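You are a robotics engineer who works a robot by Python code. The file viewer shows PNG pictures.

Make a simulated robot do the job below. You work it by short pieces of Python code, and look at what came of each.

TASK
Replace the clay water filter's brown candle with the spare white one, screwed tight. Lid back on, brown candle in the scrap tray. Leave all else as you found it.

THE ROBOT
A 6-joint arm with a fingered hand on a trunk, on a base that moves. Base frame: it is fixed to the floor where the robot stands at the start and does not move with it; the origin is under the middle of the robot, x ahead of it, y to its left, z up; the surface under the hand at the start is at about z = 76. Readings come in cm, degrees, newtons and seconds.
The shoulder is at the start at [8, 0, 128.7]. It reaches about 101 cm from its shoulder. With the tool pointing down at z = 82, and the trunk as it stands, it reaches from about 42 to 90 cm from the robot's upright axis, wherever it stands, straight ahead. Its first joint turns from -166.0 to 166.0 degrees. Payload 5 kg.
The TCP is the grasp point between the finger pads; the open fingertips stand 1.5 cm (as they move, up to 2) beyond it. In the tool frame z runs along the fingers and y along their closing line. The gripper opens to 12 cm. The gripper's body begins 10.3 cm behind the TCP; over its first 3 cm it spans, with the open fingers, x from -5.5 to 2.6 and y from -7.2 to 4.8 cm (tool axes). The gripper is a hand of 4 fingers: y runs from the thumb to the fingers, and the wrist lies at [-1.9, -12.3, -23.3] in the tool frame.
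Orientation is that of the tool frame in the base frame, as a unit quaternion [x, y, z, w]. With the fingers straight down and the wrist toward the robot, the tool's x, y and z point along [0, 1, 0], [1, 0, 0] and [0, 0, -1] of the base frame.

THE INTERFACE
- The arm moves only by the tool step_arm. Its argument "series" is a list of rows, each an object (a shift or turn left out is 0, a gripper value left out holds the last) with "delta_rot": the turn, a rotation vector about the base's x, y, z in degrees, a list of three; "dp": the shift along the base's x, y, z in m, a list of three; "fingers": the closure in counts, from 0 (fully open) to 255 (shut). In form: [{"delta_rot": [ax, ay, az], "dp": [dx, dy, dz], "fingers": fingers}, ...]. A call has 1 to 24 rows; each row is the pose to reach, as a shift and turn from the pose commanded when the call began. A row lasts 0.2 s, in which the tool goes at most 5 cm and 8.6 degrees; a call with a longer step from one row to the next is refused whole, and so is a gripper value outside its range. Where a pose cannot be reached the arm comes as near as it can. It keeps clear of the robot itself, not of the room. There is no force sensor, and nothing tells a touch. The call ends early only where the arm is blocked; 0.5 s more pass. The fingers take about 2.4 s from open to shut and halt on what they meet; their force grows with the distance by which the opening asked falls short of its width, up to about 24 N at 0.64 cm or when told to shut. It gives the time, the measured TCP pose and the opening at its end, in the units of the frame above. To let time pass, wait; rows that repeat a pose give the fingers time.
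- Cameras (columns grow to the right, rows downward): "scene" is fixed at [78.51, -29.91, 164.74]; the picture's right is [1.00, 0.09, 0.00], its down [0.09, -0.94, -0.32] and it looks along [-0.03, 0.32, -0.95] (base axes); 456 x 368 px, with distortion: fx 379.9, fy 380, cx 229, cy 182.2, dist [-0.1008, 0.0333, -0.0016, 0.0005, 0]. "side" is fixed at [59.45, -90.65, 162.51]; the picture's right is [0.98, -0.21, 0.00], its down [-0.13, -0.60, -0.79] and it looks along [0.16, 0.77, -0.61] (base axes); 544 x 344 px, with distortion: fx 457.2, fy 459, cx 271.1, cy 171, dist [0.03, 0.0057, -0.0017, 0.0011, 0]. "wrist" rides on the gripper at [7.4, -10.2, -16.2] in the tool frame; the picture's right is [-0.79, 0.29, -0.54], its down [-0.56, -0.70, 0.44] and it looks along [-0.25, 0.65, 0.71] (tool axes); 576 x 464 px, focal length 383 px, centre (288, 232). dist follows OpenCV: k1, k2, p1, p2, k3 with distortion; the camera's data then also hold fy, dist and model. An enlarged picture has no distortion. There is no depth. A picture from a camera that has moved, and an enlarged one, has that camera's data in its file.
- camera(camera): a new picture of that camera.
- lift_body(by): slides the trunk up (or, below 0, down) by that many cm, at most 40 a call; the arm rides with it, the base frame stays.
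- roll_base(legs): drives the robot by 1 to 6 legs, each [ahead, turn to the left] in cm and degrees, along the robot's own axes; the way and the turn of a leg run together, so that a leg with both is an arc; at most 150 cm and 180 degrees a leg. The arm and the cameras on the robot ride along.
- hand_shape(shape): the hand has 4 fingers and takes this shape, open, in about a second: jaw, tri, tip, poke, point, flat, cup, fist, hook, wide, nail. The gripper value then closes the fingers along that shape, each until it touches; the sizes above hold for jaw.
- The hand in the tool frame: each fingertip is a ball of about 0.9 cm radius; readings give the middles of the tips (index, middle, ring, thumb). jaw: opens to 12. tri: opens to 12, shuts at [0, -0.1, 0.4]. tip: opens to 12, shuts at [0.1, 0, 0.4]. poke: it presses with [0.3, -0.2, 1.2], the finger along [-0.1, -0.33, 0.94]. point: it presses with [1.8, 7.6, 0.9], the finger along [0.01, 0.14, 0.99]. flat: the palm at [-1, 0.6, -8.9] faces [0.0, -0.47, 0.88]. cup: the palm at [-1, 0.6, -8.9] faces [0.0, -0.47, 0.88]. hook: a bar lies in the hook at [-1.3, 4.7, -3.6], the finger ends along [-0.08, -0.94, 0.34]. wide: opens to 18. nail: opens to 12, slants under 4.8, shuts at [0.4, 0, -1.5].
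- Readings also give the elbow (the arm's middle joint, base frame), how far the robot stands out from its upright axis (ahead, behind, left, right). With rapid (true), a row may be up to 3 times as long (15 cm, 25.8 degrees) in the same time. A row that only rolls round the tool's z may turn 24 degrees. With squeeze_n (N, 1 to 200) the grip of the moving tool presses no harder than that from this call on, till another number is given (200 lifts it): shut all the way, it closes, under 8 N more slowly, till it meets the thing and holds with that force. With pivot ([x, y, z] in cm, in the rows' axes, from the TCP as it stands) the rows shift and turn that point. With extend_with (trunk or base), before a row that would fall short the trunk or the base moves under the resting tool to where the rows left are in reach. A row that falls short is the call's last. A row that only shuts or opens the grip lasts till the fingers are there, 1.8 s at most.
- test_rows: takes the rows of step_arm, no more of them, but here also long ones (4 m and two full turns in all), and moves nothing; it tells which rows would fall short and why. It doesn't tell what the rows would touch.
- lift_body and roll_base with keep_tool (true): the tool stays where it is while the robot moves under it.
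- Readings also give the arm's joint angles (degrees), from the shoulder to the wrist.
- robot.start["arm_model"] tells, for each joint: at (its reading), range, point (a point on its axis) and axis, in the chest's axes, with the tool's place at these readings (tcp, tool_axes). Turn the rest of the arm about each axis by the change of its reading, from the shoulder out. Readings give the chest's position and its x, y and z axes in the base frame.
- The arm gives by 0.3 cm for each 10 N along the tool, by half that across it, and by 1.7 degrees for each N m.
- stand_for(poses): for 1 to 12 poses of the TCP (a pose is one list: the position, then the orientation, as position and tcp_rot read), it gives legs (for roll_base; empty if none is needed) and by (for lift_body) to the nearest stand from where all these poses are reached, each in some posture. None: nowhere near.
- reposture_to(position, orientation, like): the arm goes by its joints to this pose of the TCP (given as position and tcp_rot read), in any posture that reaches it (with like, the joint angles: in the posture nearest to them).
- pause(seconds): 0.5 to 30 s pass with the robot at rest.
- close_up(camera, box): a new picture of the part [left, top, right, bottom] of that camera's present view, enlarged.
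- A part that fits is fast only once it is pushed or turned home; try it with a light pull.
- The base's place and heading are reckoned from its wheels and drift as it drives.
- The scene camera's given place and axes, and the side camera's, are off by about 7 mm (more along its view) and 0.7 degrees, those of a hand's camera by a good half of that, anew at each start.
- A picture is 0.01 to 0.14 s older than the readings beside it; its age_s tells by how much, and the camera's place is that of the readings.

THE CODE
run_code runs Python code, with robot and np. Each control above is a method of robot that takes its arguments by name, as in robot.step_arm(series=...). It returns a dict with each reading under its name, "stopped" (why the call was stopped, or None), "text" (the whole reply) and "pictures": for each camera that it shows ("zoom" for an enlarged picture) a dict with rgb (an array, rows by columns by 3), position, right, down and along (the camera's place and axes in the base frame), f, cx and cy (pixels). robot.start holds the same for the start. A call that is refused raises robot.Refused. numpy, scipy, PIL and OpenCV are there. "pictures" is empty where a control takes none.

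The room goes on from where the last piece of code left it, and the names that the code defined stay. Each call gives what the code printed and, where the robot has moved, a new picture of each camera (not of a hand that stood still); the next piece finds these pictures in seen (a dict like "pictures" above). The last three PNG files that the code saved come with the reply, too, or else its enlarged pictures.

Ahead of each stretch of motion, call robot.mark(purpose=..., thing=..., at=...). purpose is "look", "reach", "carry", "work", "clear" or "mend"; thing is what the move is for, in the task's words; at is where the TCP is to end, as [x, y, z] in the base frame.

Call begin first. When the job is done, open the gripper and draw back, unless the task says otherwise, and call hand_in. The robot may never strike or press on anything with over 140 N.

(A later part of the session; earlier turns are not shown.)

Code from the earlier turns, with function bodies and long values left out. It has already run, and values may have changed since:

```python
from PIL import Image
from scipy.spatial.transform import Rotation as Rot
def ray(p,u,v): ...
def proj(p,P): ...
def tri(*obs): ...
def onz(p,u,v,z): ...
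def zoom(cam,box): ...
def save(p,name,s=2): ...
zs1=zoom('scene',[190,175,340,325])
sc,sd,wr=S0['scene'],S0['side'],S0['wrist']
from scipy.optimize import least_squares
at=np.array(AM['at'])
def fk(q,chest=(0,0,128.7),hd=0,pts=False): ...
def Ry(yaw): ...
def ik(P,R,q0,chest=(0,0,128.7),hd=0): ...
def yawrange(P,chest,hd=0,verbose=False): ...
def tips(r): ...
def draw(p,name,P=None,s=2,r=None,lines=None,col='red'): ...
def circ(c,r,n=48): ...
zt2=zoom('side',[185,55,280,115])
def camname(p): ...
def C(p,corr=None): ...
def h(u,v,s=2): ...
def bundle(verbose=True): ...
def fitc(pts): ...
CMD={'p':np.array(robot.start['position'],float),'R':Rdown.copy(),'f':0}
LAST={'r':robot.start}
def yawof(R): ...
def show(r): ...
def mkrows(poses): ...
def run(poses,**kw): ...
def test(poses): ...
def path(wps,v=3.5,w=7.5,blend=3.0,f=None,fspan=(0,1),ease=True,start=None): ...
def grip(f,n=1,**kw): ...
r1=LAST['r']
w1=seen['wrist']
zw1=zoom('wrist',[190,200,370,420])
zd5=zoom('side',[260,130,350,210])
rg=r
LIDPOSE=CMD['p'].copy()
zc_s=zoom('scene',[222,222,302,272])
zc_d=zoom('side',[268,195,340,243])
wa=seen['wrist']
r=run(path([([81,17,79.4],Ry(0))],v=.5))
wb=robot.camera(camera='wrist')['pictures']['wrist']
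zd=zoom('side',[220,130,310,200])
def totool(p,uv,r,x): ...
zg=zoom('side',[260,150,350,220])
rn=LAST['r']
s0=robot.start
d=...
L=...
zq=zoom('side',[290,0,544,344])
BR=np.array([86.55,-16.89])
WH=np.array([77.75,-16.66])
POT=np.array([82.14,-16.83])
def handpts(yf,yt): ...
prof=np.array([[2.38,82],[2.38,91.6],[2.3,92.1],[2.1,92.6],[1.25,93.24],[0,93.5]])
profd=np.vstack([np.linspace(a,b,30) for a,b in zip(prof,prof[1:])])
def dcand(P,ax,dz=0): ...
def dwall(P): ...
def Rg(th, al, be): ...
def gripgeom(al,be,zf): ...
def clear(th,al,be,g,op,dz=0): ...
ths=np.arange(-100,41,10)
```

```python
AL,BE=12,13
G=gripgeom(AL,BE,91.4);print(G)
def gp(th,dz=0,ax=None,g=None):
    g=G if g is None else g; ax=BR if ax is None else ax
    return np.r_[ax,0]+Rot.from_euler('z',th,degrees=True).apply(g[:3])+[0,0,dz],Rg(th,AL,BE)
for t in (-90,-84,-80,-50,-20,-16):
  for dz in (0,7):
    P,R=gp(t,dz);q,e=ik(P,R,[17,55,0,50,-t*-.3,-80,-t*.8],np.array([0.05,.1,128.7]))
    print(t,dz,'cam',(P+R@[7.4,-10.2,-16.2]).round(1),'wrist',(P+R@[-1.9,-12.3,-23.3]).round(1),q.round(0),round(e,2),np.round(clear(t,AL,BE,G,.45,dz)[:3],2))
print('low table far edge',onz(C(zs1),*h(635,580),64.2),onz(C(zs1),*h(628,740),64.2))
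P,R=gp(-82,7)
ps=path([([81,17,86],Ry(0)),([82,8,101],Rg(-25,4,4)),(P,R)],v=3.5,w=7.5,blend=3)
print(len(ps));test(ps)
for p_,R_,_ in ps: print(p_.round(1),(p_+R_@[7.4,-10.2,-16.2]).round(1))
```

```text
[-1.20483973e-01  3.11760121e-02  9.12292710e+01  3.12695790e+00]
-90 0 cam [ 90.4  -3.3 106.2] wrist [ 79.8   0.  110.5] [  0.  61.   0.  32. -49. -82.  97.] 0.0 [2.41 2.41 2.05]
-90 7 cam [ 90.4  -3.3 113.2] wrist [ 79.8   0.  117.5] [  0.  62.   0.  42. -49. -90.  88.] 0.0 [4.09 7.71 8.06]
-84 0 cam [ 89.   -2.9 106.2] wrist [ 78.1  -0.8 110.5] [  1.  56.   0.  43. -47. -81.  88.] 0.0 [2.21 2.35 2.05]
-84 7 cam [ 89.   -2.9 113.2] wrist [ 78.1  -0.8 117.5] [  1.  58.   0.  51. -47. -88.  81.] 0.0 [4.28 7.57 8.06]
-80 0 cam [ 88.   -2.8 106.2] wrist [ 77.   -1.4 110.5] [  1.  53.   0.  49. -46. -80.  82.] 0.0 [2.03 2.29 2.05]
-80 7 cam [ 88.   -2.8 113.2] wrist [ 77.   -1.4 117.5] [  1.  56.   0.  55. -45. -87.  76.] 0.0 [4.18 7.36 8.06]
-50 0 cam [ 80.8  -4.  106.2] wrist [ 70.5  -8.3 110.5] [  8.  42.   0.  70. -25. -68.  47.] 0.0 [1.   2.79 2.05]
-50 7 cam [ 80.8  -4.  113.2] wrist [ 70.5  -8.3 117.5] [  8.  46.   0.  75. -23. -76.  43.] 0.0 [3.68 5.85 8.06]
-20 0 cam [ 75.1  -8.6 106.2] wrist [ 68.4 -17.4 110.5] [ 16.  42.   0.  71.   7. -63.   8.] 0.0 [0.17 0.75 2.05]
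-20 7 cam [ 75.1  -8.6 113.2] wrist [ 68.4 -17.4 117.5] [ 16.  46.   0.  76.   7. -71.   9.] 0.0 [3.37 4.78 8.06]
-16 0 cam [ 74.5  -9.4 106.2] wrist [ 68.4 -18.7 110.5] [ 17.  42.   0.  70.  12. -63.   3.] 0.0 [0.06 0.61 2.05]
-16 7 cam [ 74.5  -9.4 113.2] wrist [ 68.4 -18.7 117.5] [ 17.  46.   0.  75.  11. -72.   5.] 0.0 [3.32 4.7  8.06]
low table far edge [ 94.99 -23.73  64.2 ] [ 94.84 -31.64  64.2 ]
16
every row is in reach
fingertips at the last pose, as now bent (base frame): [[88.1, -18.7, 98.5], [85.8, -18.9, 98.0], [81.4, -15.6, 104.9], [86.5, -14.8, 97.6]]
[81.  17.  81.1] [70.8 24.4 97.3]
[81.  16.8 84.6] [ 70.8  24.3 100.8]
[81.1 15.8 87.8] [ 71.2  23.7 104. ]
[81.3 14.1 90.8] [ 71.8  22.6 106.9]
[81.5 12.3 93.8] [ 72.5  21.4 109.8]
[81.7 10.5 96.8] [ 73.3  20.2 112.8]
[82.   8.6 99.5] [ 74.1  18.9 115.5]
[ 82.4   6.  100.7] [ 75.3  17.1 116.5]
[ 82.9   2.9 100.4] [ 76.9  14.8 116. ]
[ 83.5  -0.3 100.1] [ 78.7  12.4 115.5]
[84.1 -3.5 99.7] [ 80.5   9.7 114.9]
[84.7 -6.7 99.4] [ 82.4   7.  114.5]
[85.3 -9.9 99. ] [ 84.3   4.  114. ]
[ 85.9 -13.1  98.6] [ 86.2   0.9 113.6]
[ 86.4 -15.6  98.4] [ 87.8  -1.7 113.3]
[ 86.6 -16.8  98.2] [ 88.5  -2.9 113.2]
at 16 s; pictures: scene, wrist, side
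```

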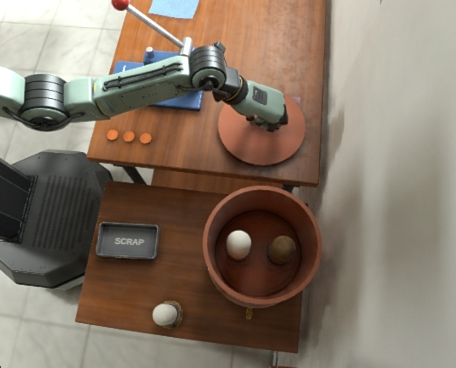

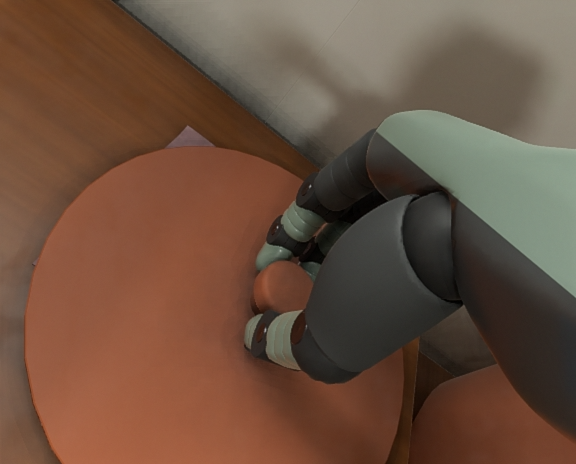

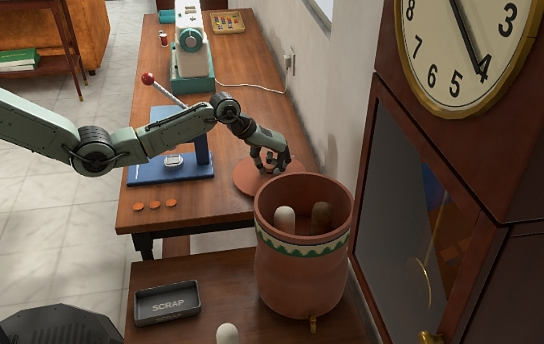

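```python
CMD['p']=CMD['p']+[.08,-.2,.1];LIDPOSE=LIDPOSE+[.08,-.2,.1]
robot.mark(purpose='clear',thing='lid',at=[81,17,86])
r=run([(CMD['p']+[0,0,-.1],Ry(0),255)])
LIDPARK=CMD['p'].copy()
r=grip(122)
P,R=gp(-90,6)
robot.mark(purpose='reach',thing='brown candle',at=[float(x) for x in gp(-90)[0].round(1)])
ps=path([([81.08,16.8,86],Ry(0)),([82,8,101],Rg(-25,4,4)),(P,R)],v=3.5,w=7.3,blend=3)
r=run(ps)
r2=r;w2=seen_w=robot.camera(camera='wrist')['pictures']['wrist']
def candL(ax,dz=0): return [circ([*ax,93.24+dz],1.25),circ([*ax,92.6+dz],2.1),circ([*ax,91.6+dz],2.38),circ([*ax,83.8+dz],2.56)]
L=candL(BR)+candL(WH)+[circ([*POT,94.9],10.33)]
draw(C(w2),'a.png',tips(r),r=.9,lines=L)
zd6=zoom('side',[268,160,358,240]);draw(C(zd6),'b.png',tips(r),r=.9,lines=L)
```

```text
t 16.4 stop None pos [81.1, 16.84, 79.35] cmd [81.08 16.8  79.4 ] yaw -0.1 rot err [ 0.2  0.  -0.1] gap 2.03
   tips [[1.18, 1.94, 0.58], [-1.18, 1.71, 0.34], [-3.3, -0.6, -7.88], [0.07, -2.17, 0.28]] q [-13.7, 38.7, 0.0, 63.5, -8.8, -66.2, 14.7] elbow [35.77, 6.7, 99.42] chest [0.08, 0.15, 128.7]
t 18.3 stop None pos [81.04, 16.72, 79.38] cmd [81.08 16.8  79.4 ] yaw 0.0 rot err [0. 0. 0.] gap 6.21
   tips [[1.07, 4.02, 0.52], [-1.19, 3.95, 0.42], [-3.24, -0.82, -6.56], [0.07, -4.22, 0.43]] q [-13.7, 38.7, 0.0, 63.4, -9.0, -66.2, 14.7] elbow [35.59, 6.74, 99.38] chest [-0.01, 0.05, 128.66]
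t 22.4 stop None pos [86.46, -16.83, 97.37] cmd [ 86.58 -16.77  97.23] yaw -91.1 rot err [0.  0.2 0.2] gap 6.22
   tips [[1.07, 4.02, 0.52], [-1.19, 3.95, 0.42], [-3.24, -0.82, -6.56], [0.07, -4.22, 0.43]] q [0.1, 61.7, 0.0, 41.4, -48.9, -89.1, 88.7] elbow [45.59, -0.25, 112.73] chest [-0.01, 0.06, 128.66]
at 22 s; pictures: scene, wrist, side, a.png, b.png
```

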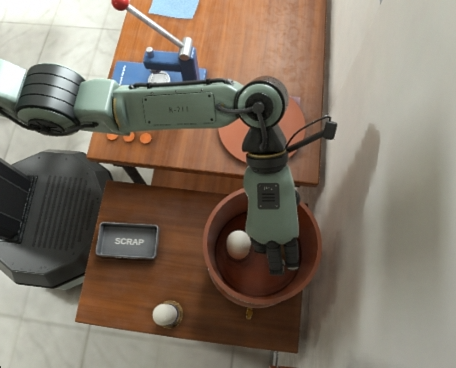

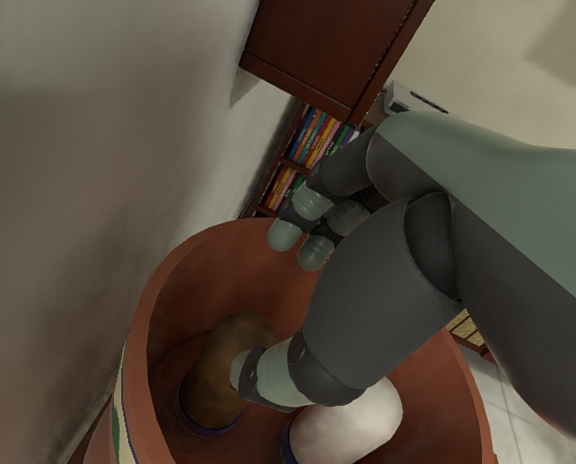

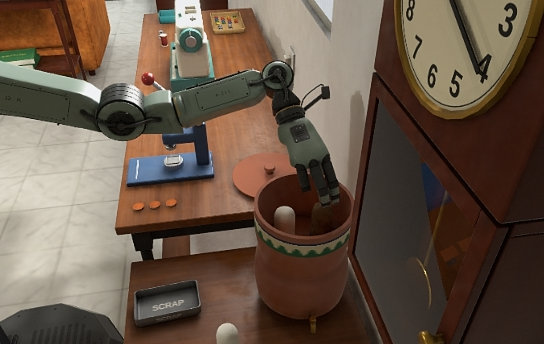

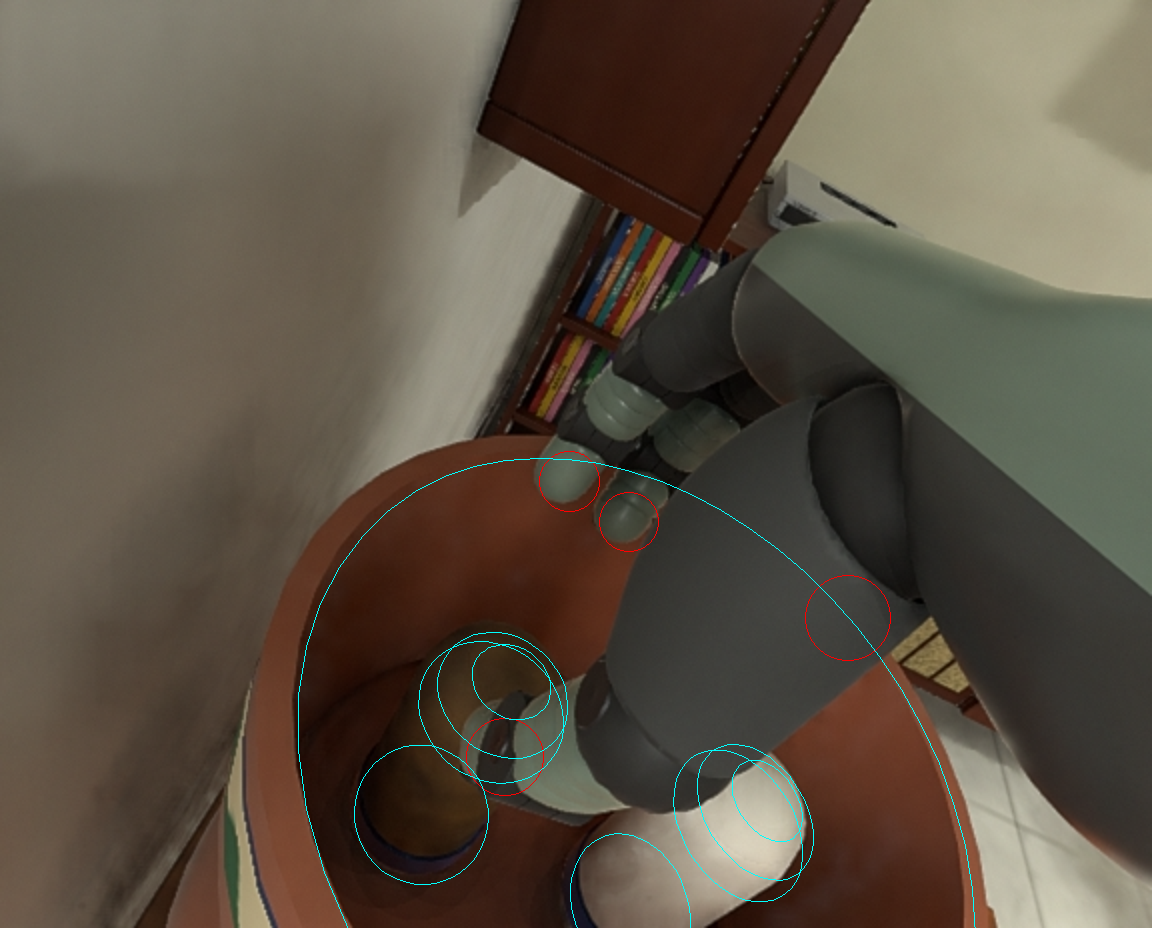

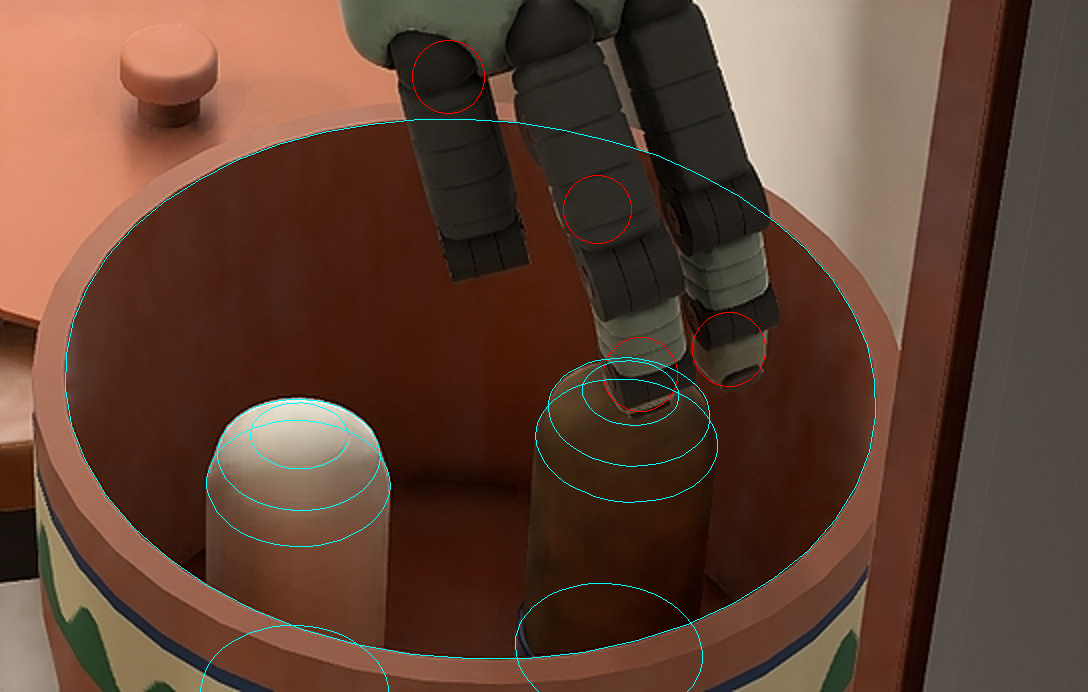

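```python
BR=np.array([86.52,-16.91])
r=run(path([gp(-90)],v=2.0,f=130))
r=grip(255)
r3=r
def views(r,L=None):
    a=zoom('wrist',[120,180,420,440]);b=zoom('side',[268,170,358,245])
    draw(C(a),'a.png',tips(r),r=.9,lines=L);draw(C(b),'b.png',tips(r),r=.9,lines=L);return a,b
def axis_from_tips(r,rad=3.2):
    T=tips(r)[[0,1,3]];return T.round(2),fitc(T)
print(axis_from_tips(r))
va,vb=views(r)
```

```text
t 23.8 stop None pos [86.4, -16.8, 91.18] cmd [ 86.55 -16.79  91.23] yaw -91.1 rot err [0.  0.2 0.2] gap 5.87
   tips [[1.1, 3.83, 0.56], [-1.18, 3.78, 0.4], [-3.24, -0.82, -6.56], [0.03, -3.87, 0.37]] q [0.1, 60.8, 0.0, 32.8, -49.4, -82.9, 95.8] elbow [45.41, 0.27, 112.36] chest [-0.01, 0.04, 128.66]
t 25.3 stop None pos [86.37, -16.94, 91.29] cmd [ 86.55 -16.79  91.23] yaw -91.1 rot err [0.1 0.2 0.2] gap 3.87
   tips [[1.04, 3.07, 0.5], [-1.04, 2.87, 0.56], [-3.3, -0.77, -7.14], [0.02, -3.03, 0.29]] q [0.1, 60.8, 0.0, 33.0, -49.3, -82.9, 95.7] elbow [45.44, -0.24, 112.42] chest [-0.02, 0.01, 128.66]
(array([[ 87.44, -20.02,  91.67],
       [ 85.42, -19.89,  91.11],
       [ 86.51, -14.03,  90.4 ]]), (array([ 86.61, -17.08]), np.float64(3.05)))
at 25 s; pictures: scene, wrist, side, a.png, b.png
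```

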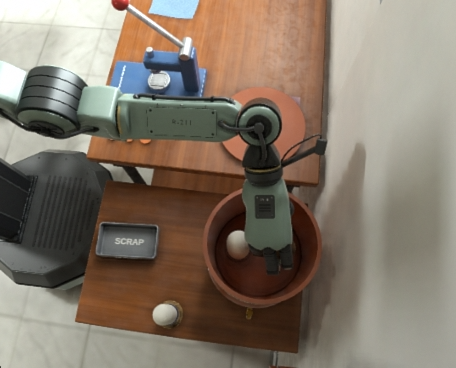

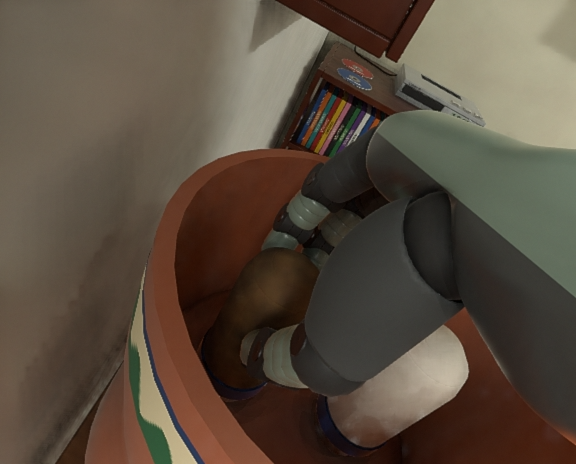

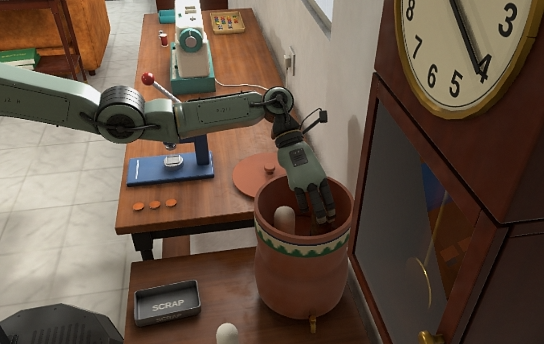

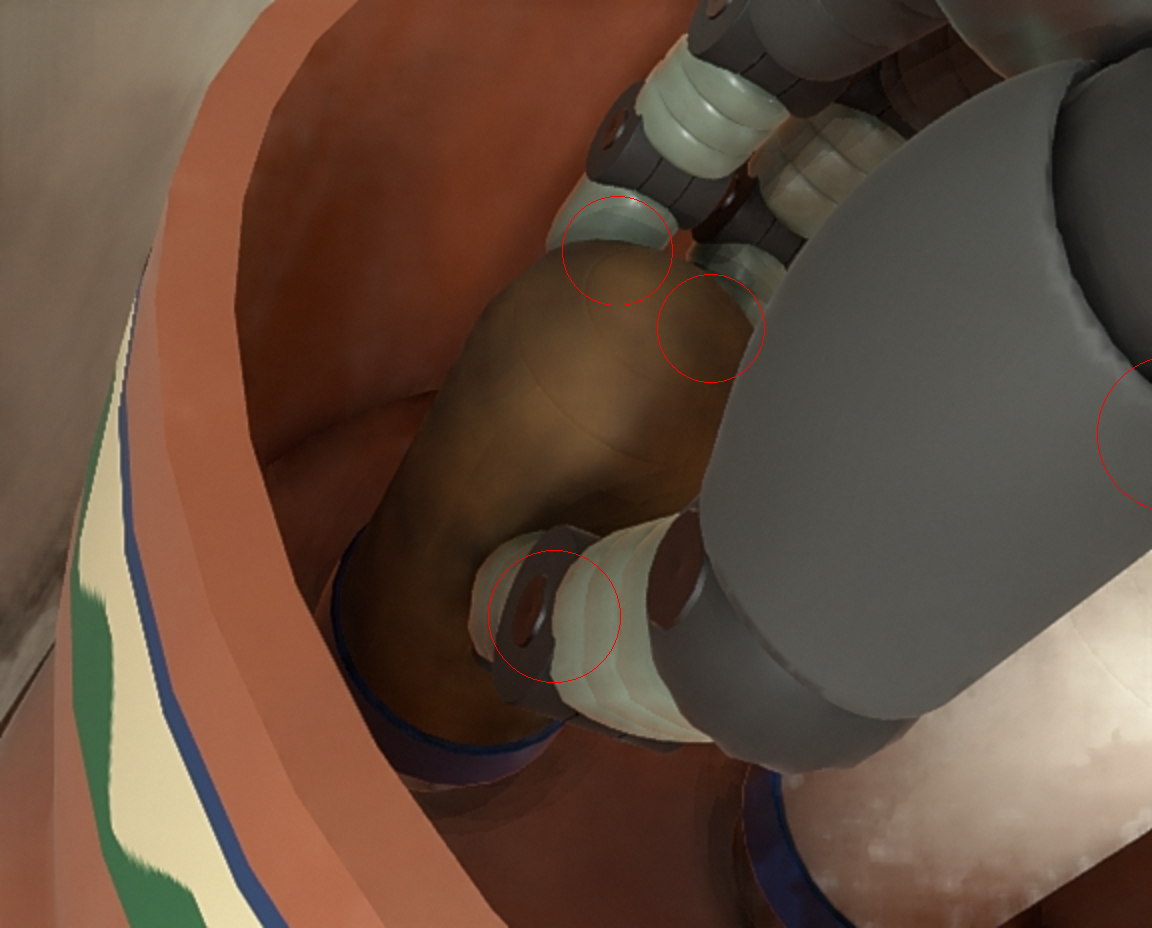

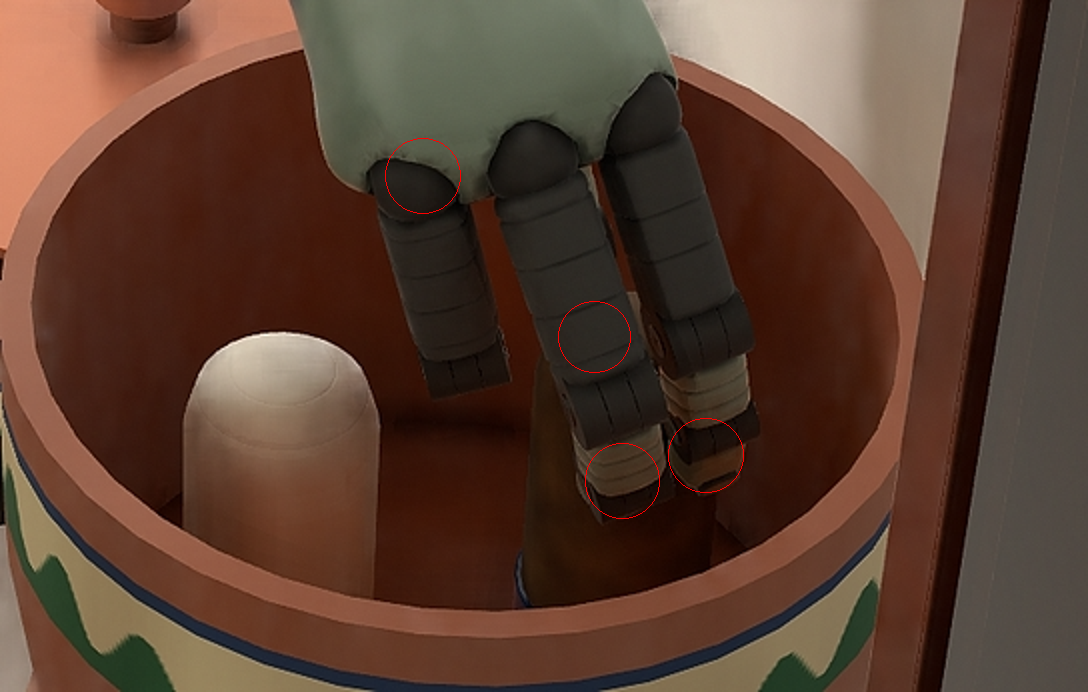

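```python
def arc(t0,t1,dz0=0,dz1=0,step=7.8,f=None,ax=None,g=None):
    n=int(np.ceil(abs(t1-t0)/step+1.0));w=np.ones(n);w[0]=.5;w[-1]=.5;s=np.cumsum(w)/w.sum()
    return [(*gp(t0+(t1-t0)*x,dz0+(dz1-dz0)*x,ax,g),f) for x in s]
robot.mark(purpose='work',thing='brown candle',at=[float(x) for x in gp(-22)[0].round(1)])
sb=robot.camera(camera='scene')['pictures']['scene']
r=run(arc(-90,-22,0,.05,step=7))
print(axis_from_tips(r))
va2,vb2=views(r)
zs=zoom('scene',[190,175,340,325]);draw(C(zs),'c.png',lines=[circ([*POT,94.9],10.33)])
```

```text
t 28.1 stop None pos [86.24, -17.1, 91.31] cmd [ 86.42 -16.84  91.28] yaw -23.5 rot err [-0.2 -0.  -0.1] gap 3.83
   tips [[1.21, 2.97, 0.47], [-1.2, 2.89, 0.48], [-3.28, -0.45, -7.82], [-0.1, -2.84, 0.34]] q [15.7, 41.3, 0.0, 72.2, 4.9, -63.3, 10.7] elbow [36.61, -7.86, 100.45] chest [0.04, 0.03, 128.63]
(array([[ 89.45, -17.09,  91.74],
       [ 88.55, -19.26,  91.19],
       [ 83.75, -16.04,  90.37]]), (array([ 86.5 , -17.14]), np.float64(2.96)))
at 28 s; pictures: scene, wrist, side, a.png, b.png, c.png
```

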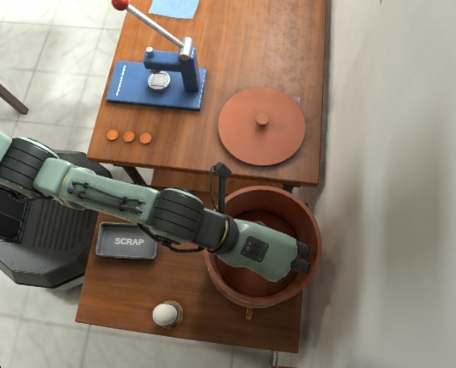

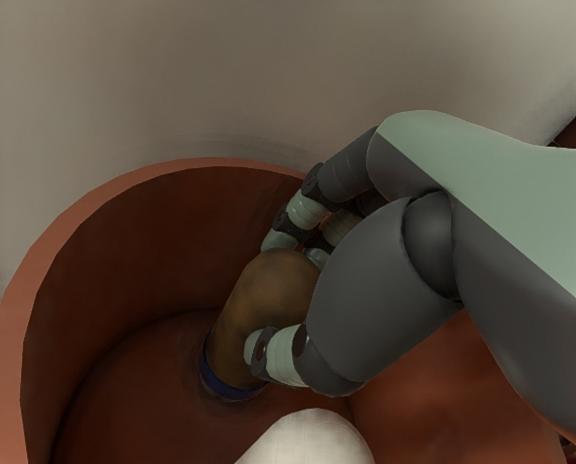

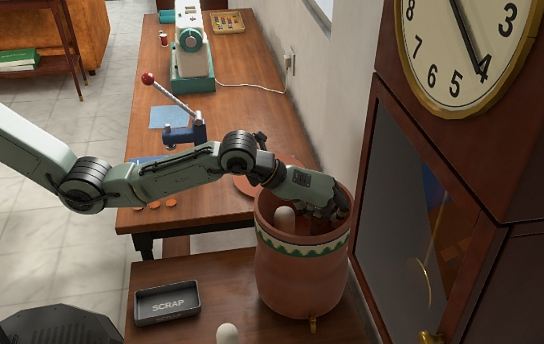

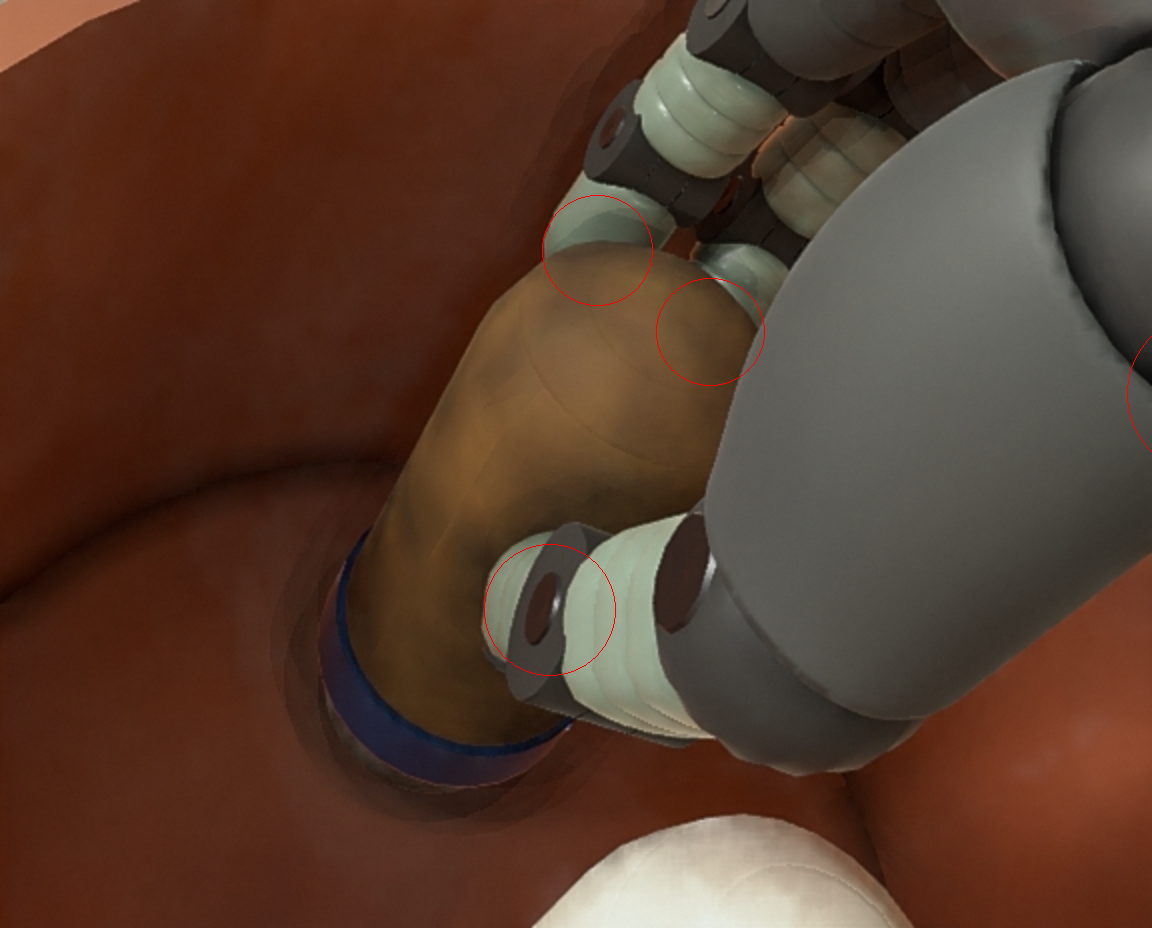

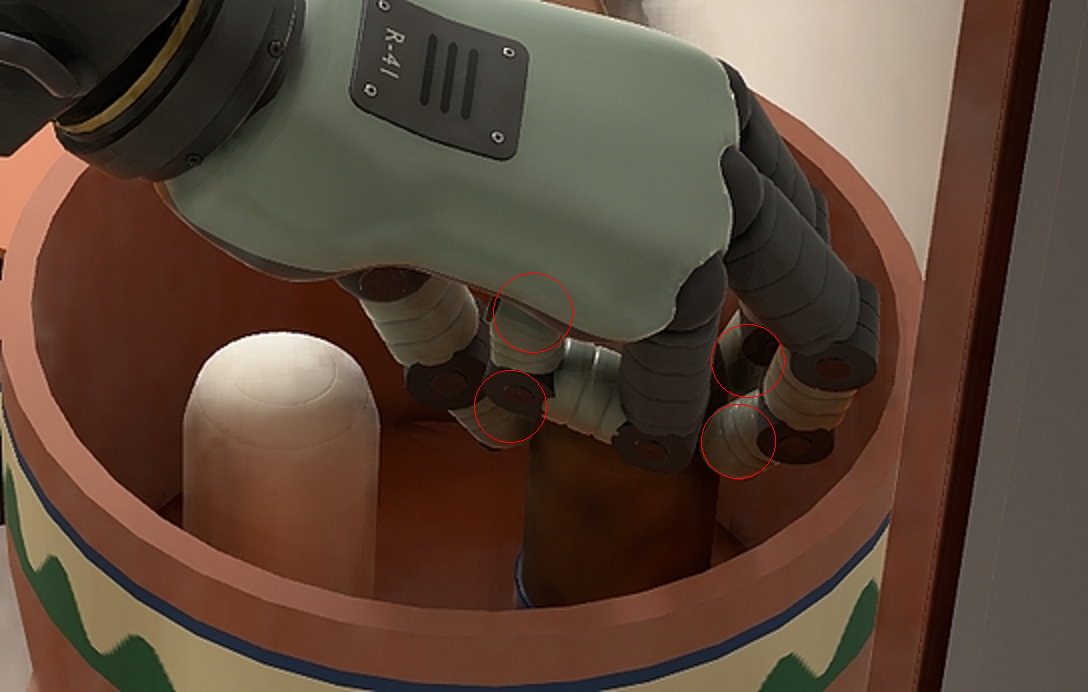

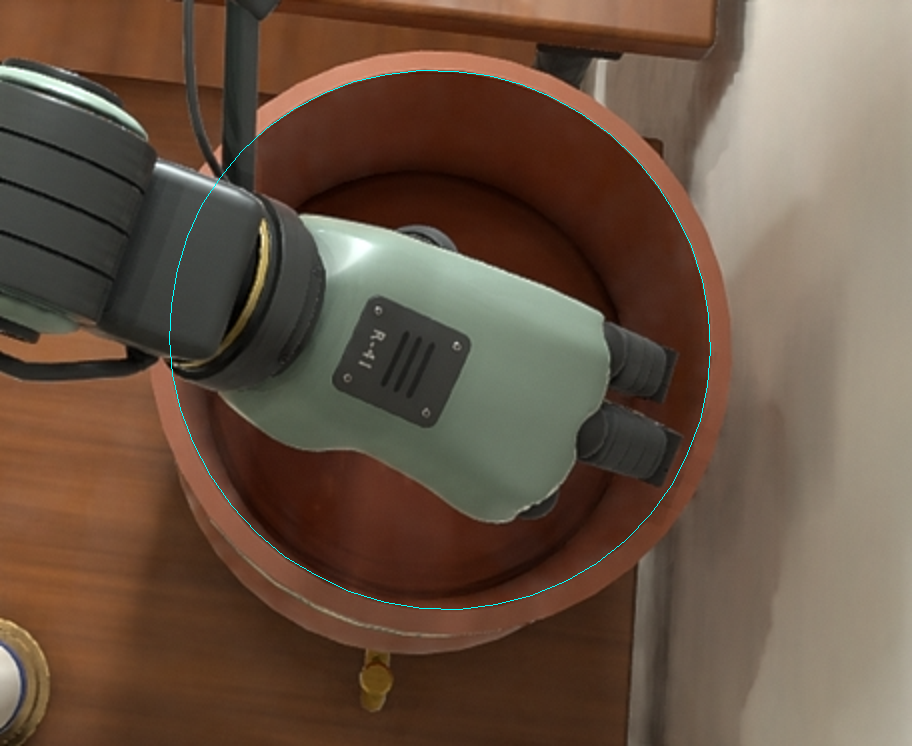

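```python
OPEN=142
BR=np.array([86.56,-16.90])
HIST=[(0,va,vb),(68,va2,vb2)]
def restroke(t_from,t_to,z0,z1,zprev=None):
    # open at t_to end, swing back to t_from, close, turn to t_to
    r=grip(OPEN)
    zp=z0 if zprev is None else zprev
    r=run(arc(t_to,t_from,zp,z0,step=8.2,f=OPEN))
    r=grip(255)
    a0=zoom('wrist',[120,180,420,440])
    r=run(arc(t_from,t_to,z0,z1,step=7.8))
    return r,a0
r,a0=restroke(-90,-22,0,.15,.05)
a,b=views(r);HIST.append((136,a,b))
def strip(ims,box,s=3,name='c.png',gain=1):
    out=[np.array(Image.fromarray(np.clip(p['rgb'][box[1]:box[3],box[0]:box[2]]*float(gain),0,255).astype(np.uint8)).resize(((box[2]-box[0])*s,(box[3]-box[1])*s),Image.BICUBIC)) for p in ims]
    Image.fromarray(np.hstack(out)).save(name)
strip([va,va2,a0,a],(140,100,370,420),2,'c.png',1.8)
strip([vb,vb2,b],(240,255,300,315),6,'b.png',2)
```

```text
t 30.2 stop None pos [86.38, -16.82, 91.2] cmd [ 86.42 -16.84  91.28] yaw -23.3 rot err [-0.1 -0.   0. ] gap 5.43
   tips [[1.06, 3.62, 0.53], [-1.06, 3.61, 0.46], [-3.34, -0.85, -6.59], [0.08, -3.67, 0.21]] q [15.6, 41.1, 0.0, 72.2, 5.1, -63.0, 10.6] elbow [36.56, -8.09, 100.41] chest [-0.04, -0.05, 128.63]
t 32.7 stop None pos [86.58, -16.79, 91.29] cmd [ 86.59 -16.78  91.23] yaw -91.3 rot err [ 0.1 -0.1  0.1] gap 5.38
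   tips [[1.06, 3.62, 0.53], [-1.06, 3.61, 0.46], [-3.34, -0.85, -6.59], [0.08, -3.67, 0.21]] q [0.1, 61.3, 0.0, 31.9, -49.3, -82.4, 96.4] elbow [45.85, -0.26, 112.52] chest [-0.05, -0.05, 128.62]
t 34.2 stop None pos [86.59, -16.8, 91.26] cmd [ 86.59 -16.78  91.23] yaw -91.3 rot err [ 0.3 -0.   0. ] gap 4.03
   tips [[1.1, 2.93, 0.41], [-1.25, 3.0, 0.35], [-3.32, -0.76, -7.18], [-0.02, -2.88, 0.31]] q [0.1, 61.3, 0.0, 31.7, -49.2, -82.2, 96.5] elbow [45.36, 0.01, 112.49] chest [-0.01, -0.08, 128.63]
t 36.6 stop None pos [86.41, -16.73, 91.14] cmd [ 86.46 -16.83  91.38] yaw -23.2 rot err [-0.   0.4  0.2] gap 4.0
   tips [[1.1, 2.93, 0.41], [-1.25, 3.0, 0.35], [-3.28, -0.57, -7.84], [-0.1, -2.9, 0.33]] q [15.6, 41.5, 0.0, 71.7, 5.2, -63.2, 10.5] elbow [36.92, -8.38, 100.72] chest [0.07, -0.11, 128.64]
at 37 s; pictures: scene, wrist, side, a.png, c.png, b.png
```

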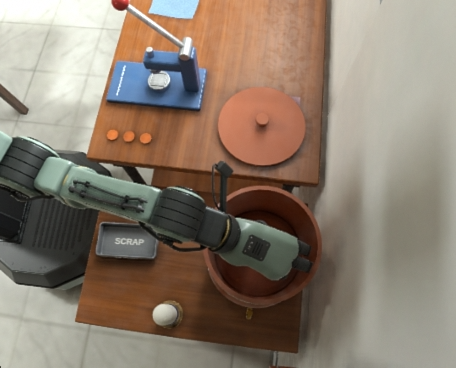

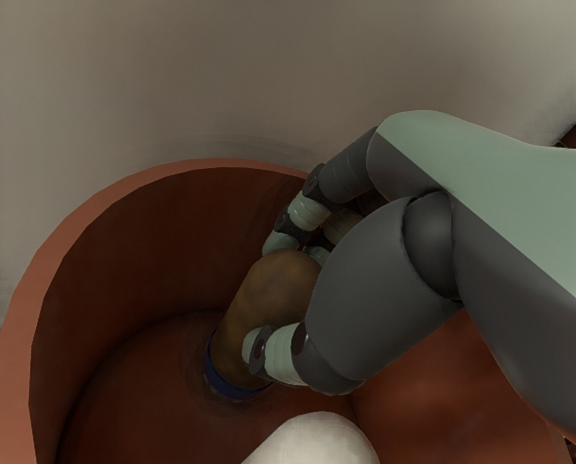

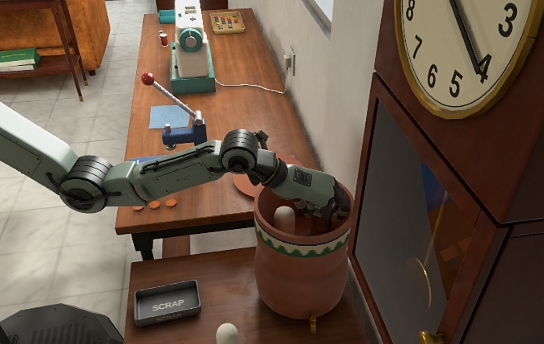

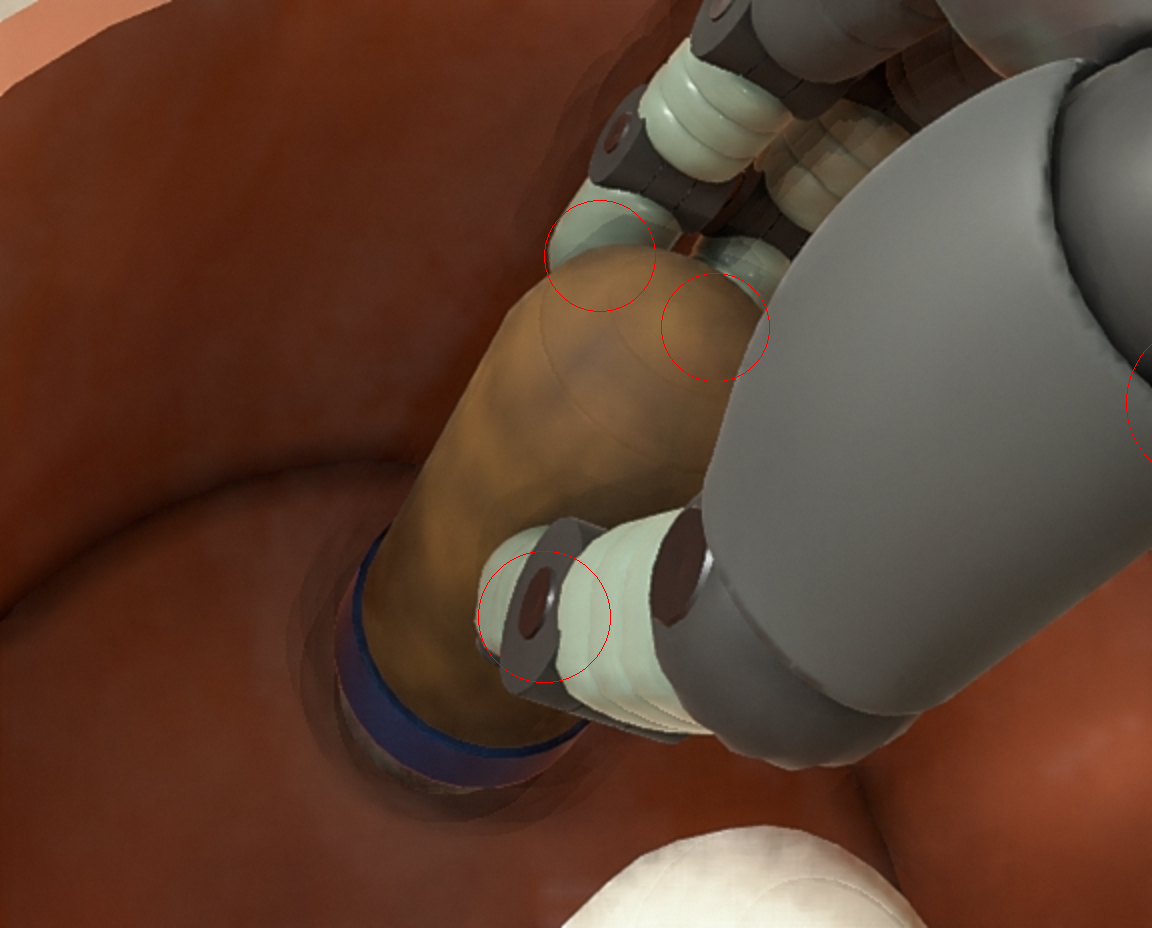

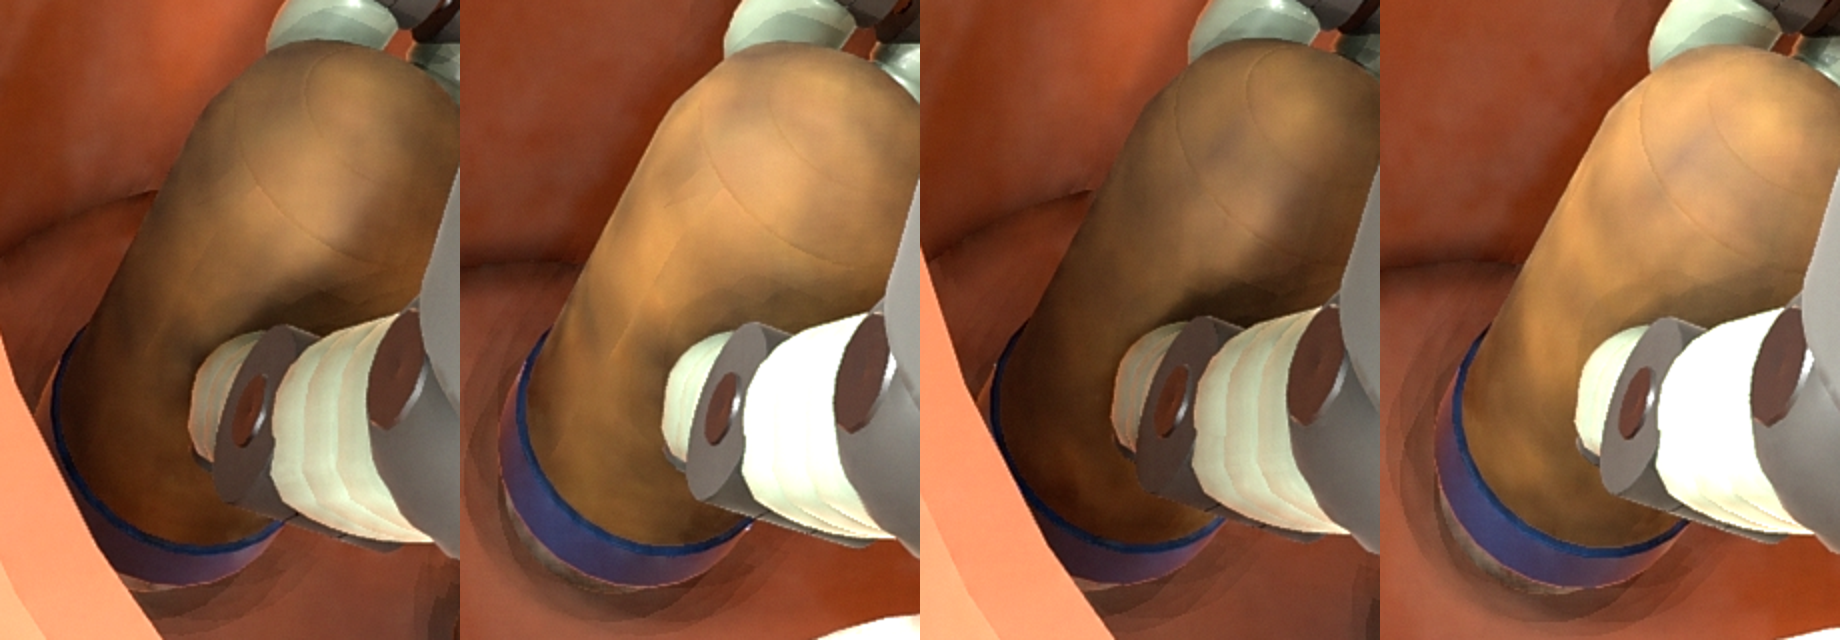

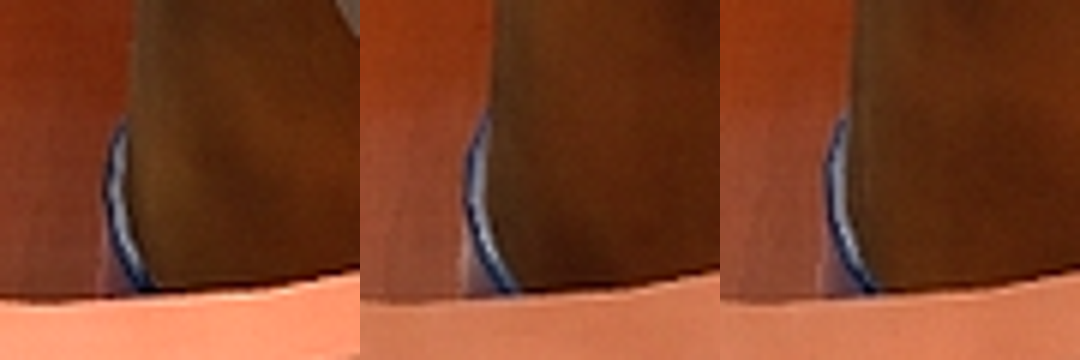

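```python
def collar(b):
    a=b['rgb'][262:306,250:272].astype(float)
    m=np.clip(a[...,2]-0.62*a[...,0]-4,0,None)
    rows=m.sum(1);cx=(m*np.arange(m.shape[1])).sum(1)/np.maximum(rows,1e-6)
    thr=0.35*np.median(rows[rows>rows.max()*.3]);k=np.argmax(rows>thr)
    top=k-1+(thr-rows[k-1])/(rows[k]-rows[k-1])
    return round(262+top,2),round(250+cx[k+6:k+16].mean(),2)
print([collar(x[2]) for x in HIST])
r,a0=restroke(-90,-22,0.05,.4,.15)
a,b=views(r);HIST.append((204,a,b));print(collar(b))
strip([x[1] for x in HIST],(140,230,330,420),2,'c.png',1.8)
strip([x[2] for x in HIST],(240,255,300,315),6,'b.png',2)
```

```text
[(np.float64(277.99), np.float64(259.07)), (np.float64(278.52), np.float64(259.28)), (np.float64(276.95), np.float64(259.23))]
t 38.1 stop None pos [86.48, -16.74, 91.36] cmd [ 86.46 -16.83  91.38] yaw -23.3 rot err [-0.  -0.1  0. ] gap 5.39
   tips [[1.09, 3.59, 0.43], [-1.09, 3.58, 0.45], [-3.26, -0.85, -6.55], [0.0, -3.65, 0.31]] q [15.6, 41.3, 0.0, 71.9, 5.1, -62.9, 10.8] elbow [36.82, -8.13, 100.81] chest [0.06, 0.01, 128.59]
t 40.6 stop None pos [86.57, -16.84, 91.39] cmd [ 86.59 -16.78  91.28] yaw -91.5 rot err [ 0.2 -0.1 -0.1] gap 5.38
   tips [[1.09, 3.59, 0.43], [-1.09, 3.58, 0.45], [-3.26, -0.85, -6.55], [0.0, -3.65, 0.31]] q [0.1, 61.7, 0.0, 31.1, -49.3, -82.3, 97.0] elbow [45.87, 0.0, 112.81] chest [0.05, 0.02, 128.59]
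t 41.7 stop None pos [86.56, -16.86, 91.35] cmd [ 86.59 -16.78  91.28] yaw -91.5 rot err [ 0.2 -0.  -0.1] gap 4.24
   tips [[1.22, 2.94, 0.53], [-1.17, 3.07, 0.4], [-3.38, -0.87, -6.85], [0.04, -2.92, 0.3]] q [0.1, 61.6, 0.0, 31.3, -49.3, -82.4, 96.8] elbow [45.61, -0.14, 112.8] chest [0.07, -0.03, 128.59]
t 44.1 stop None pos [86.41, -16.9, 91.38] cmd [ 86.46 -16.83  91.63] yaw -23.1 rot err [-0.2  0.6  0.2] gap 3.78
   tips [[1.25, 2.85, 0.51], [-1.21, 2.97, 0.45], [-3.31, -0.53, -7.8], [-0.1, -2.91, 0.27]] q [15.5, 41.8, 0.0, 71.6, 4.9, -63.6, 10.6] elbow [37.1, -7.98, 100.95] chest [0.0, -0.18, 128.73]
(np.float64(277.37), np.float64(259.04))
at 44 s; pictures: scene, wrist, side, a.png, c.png, b.png
```

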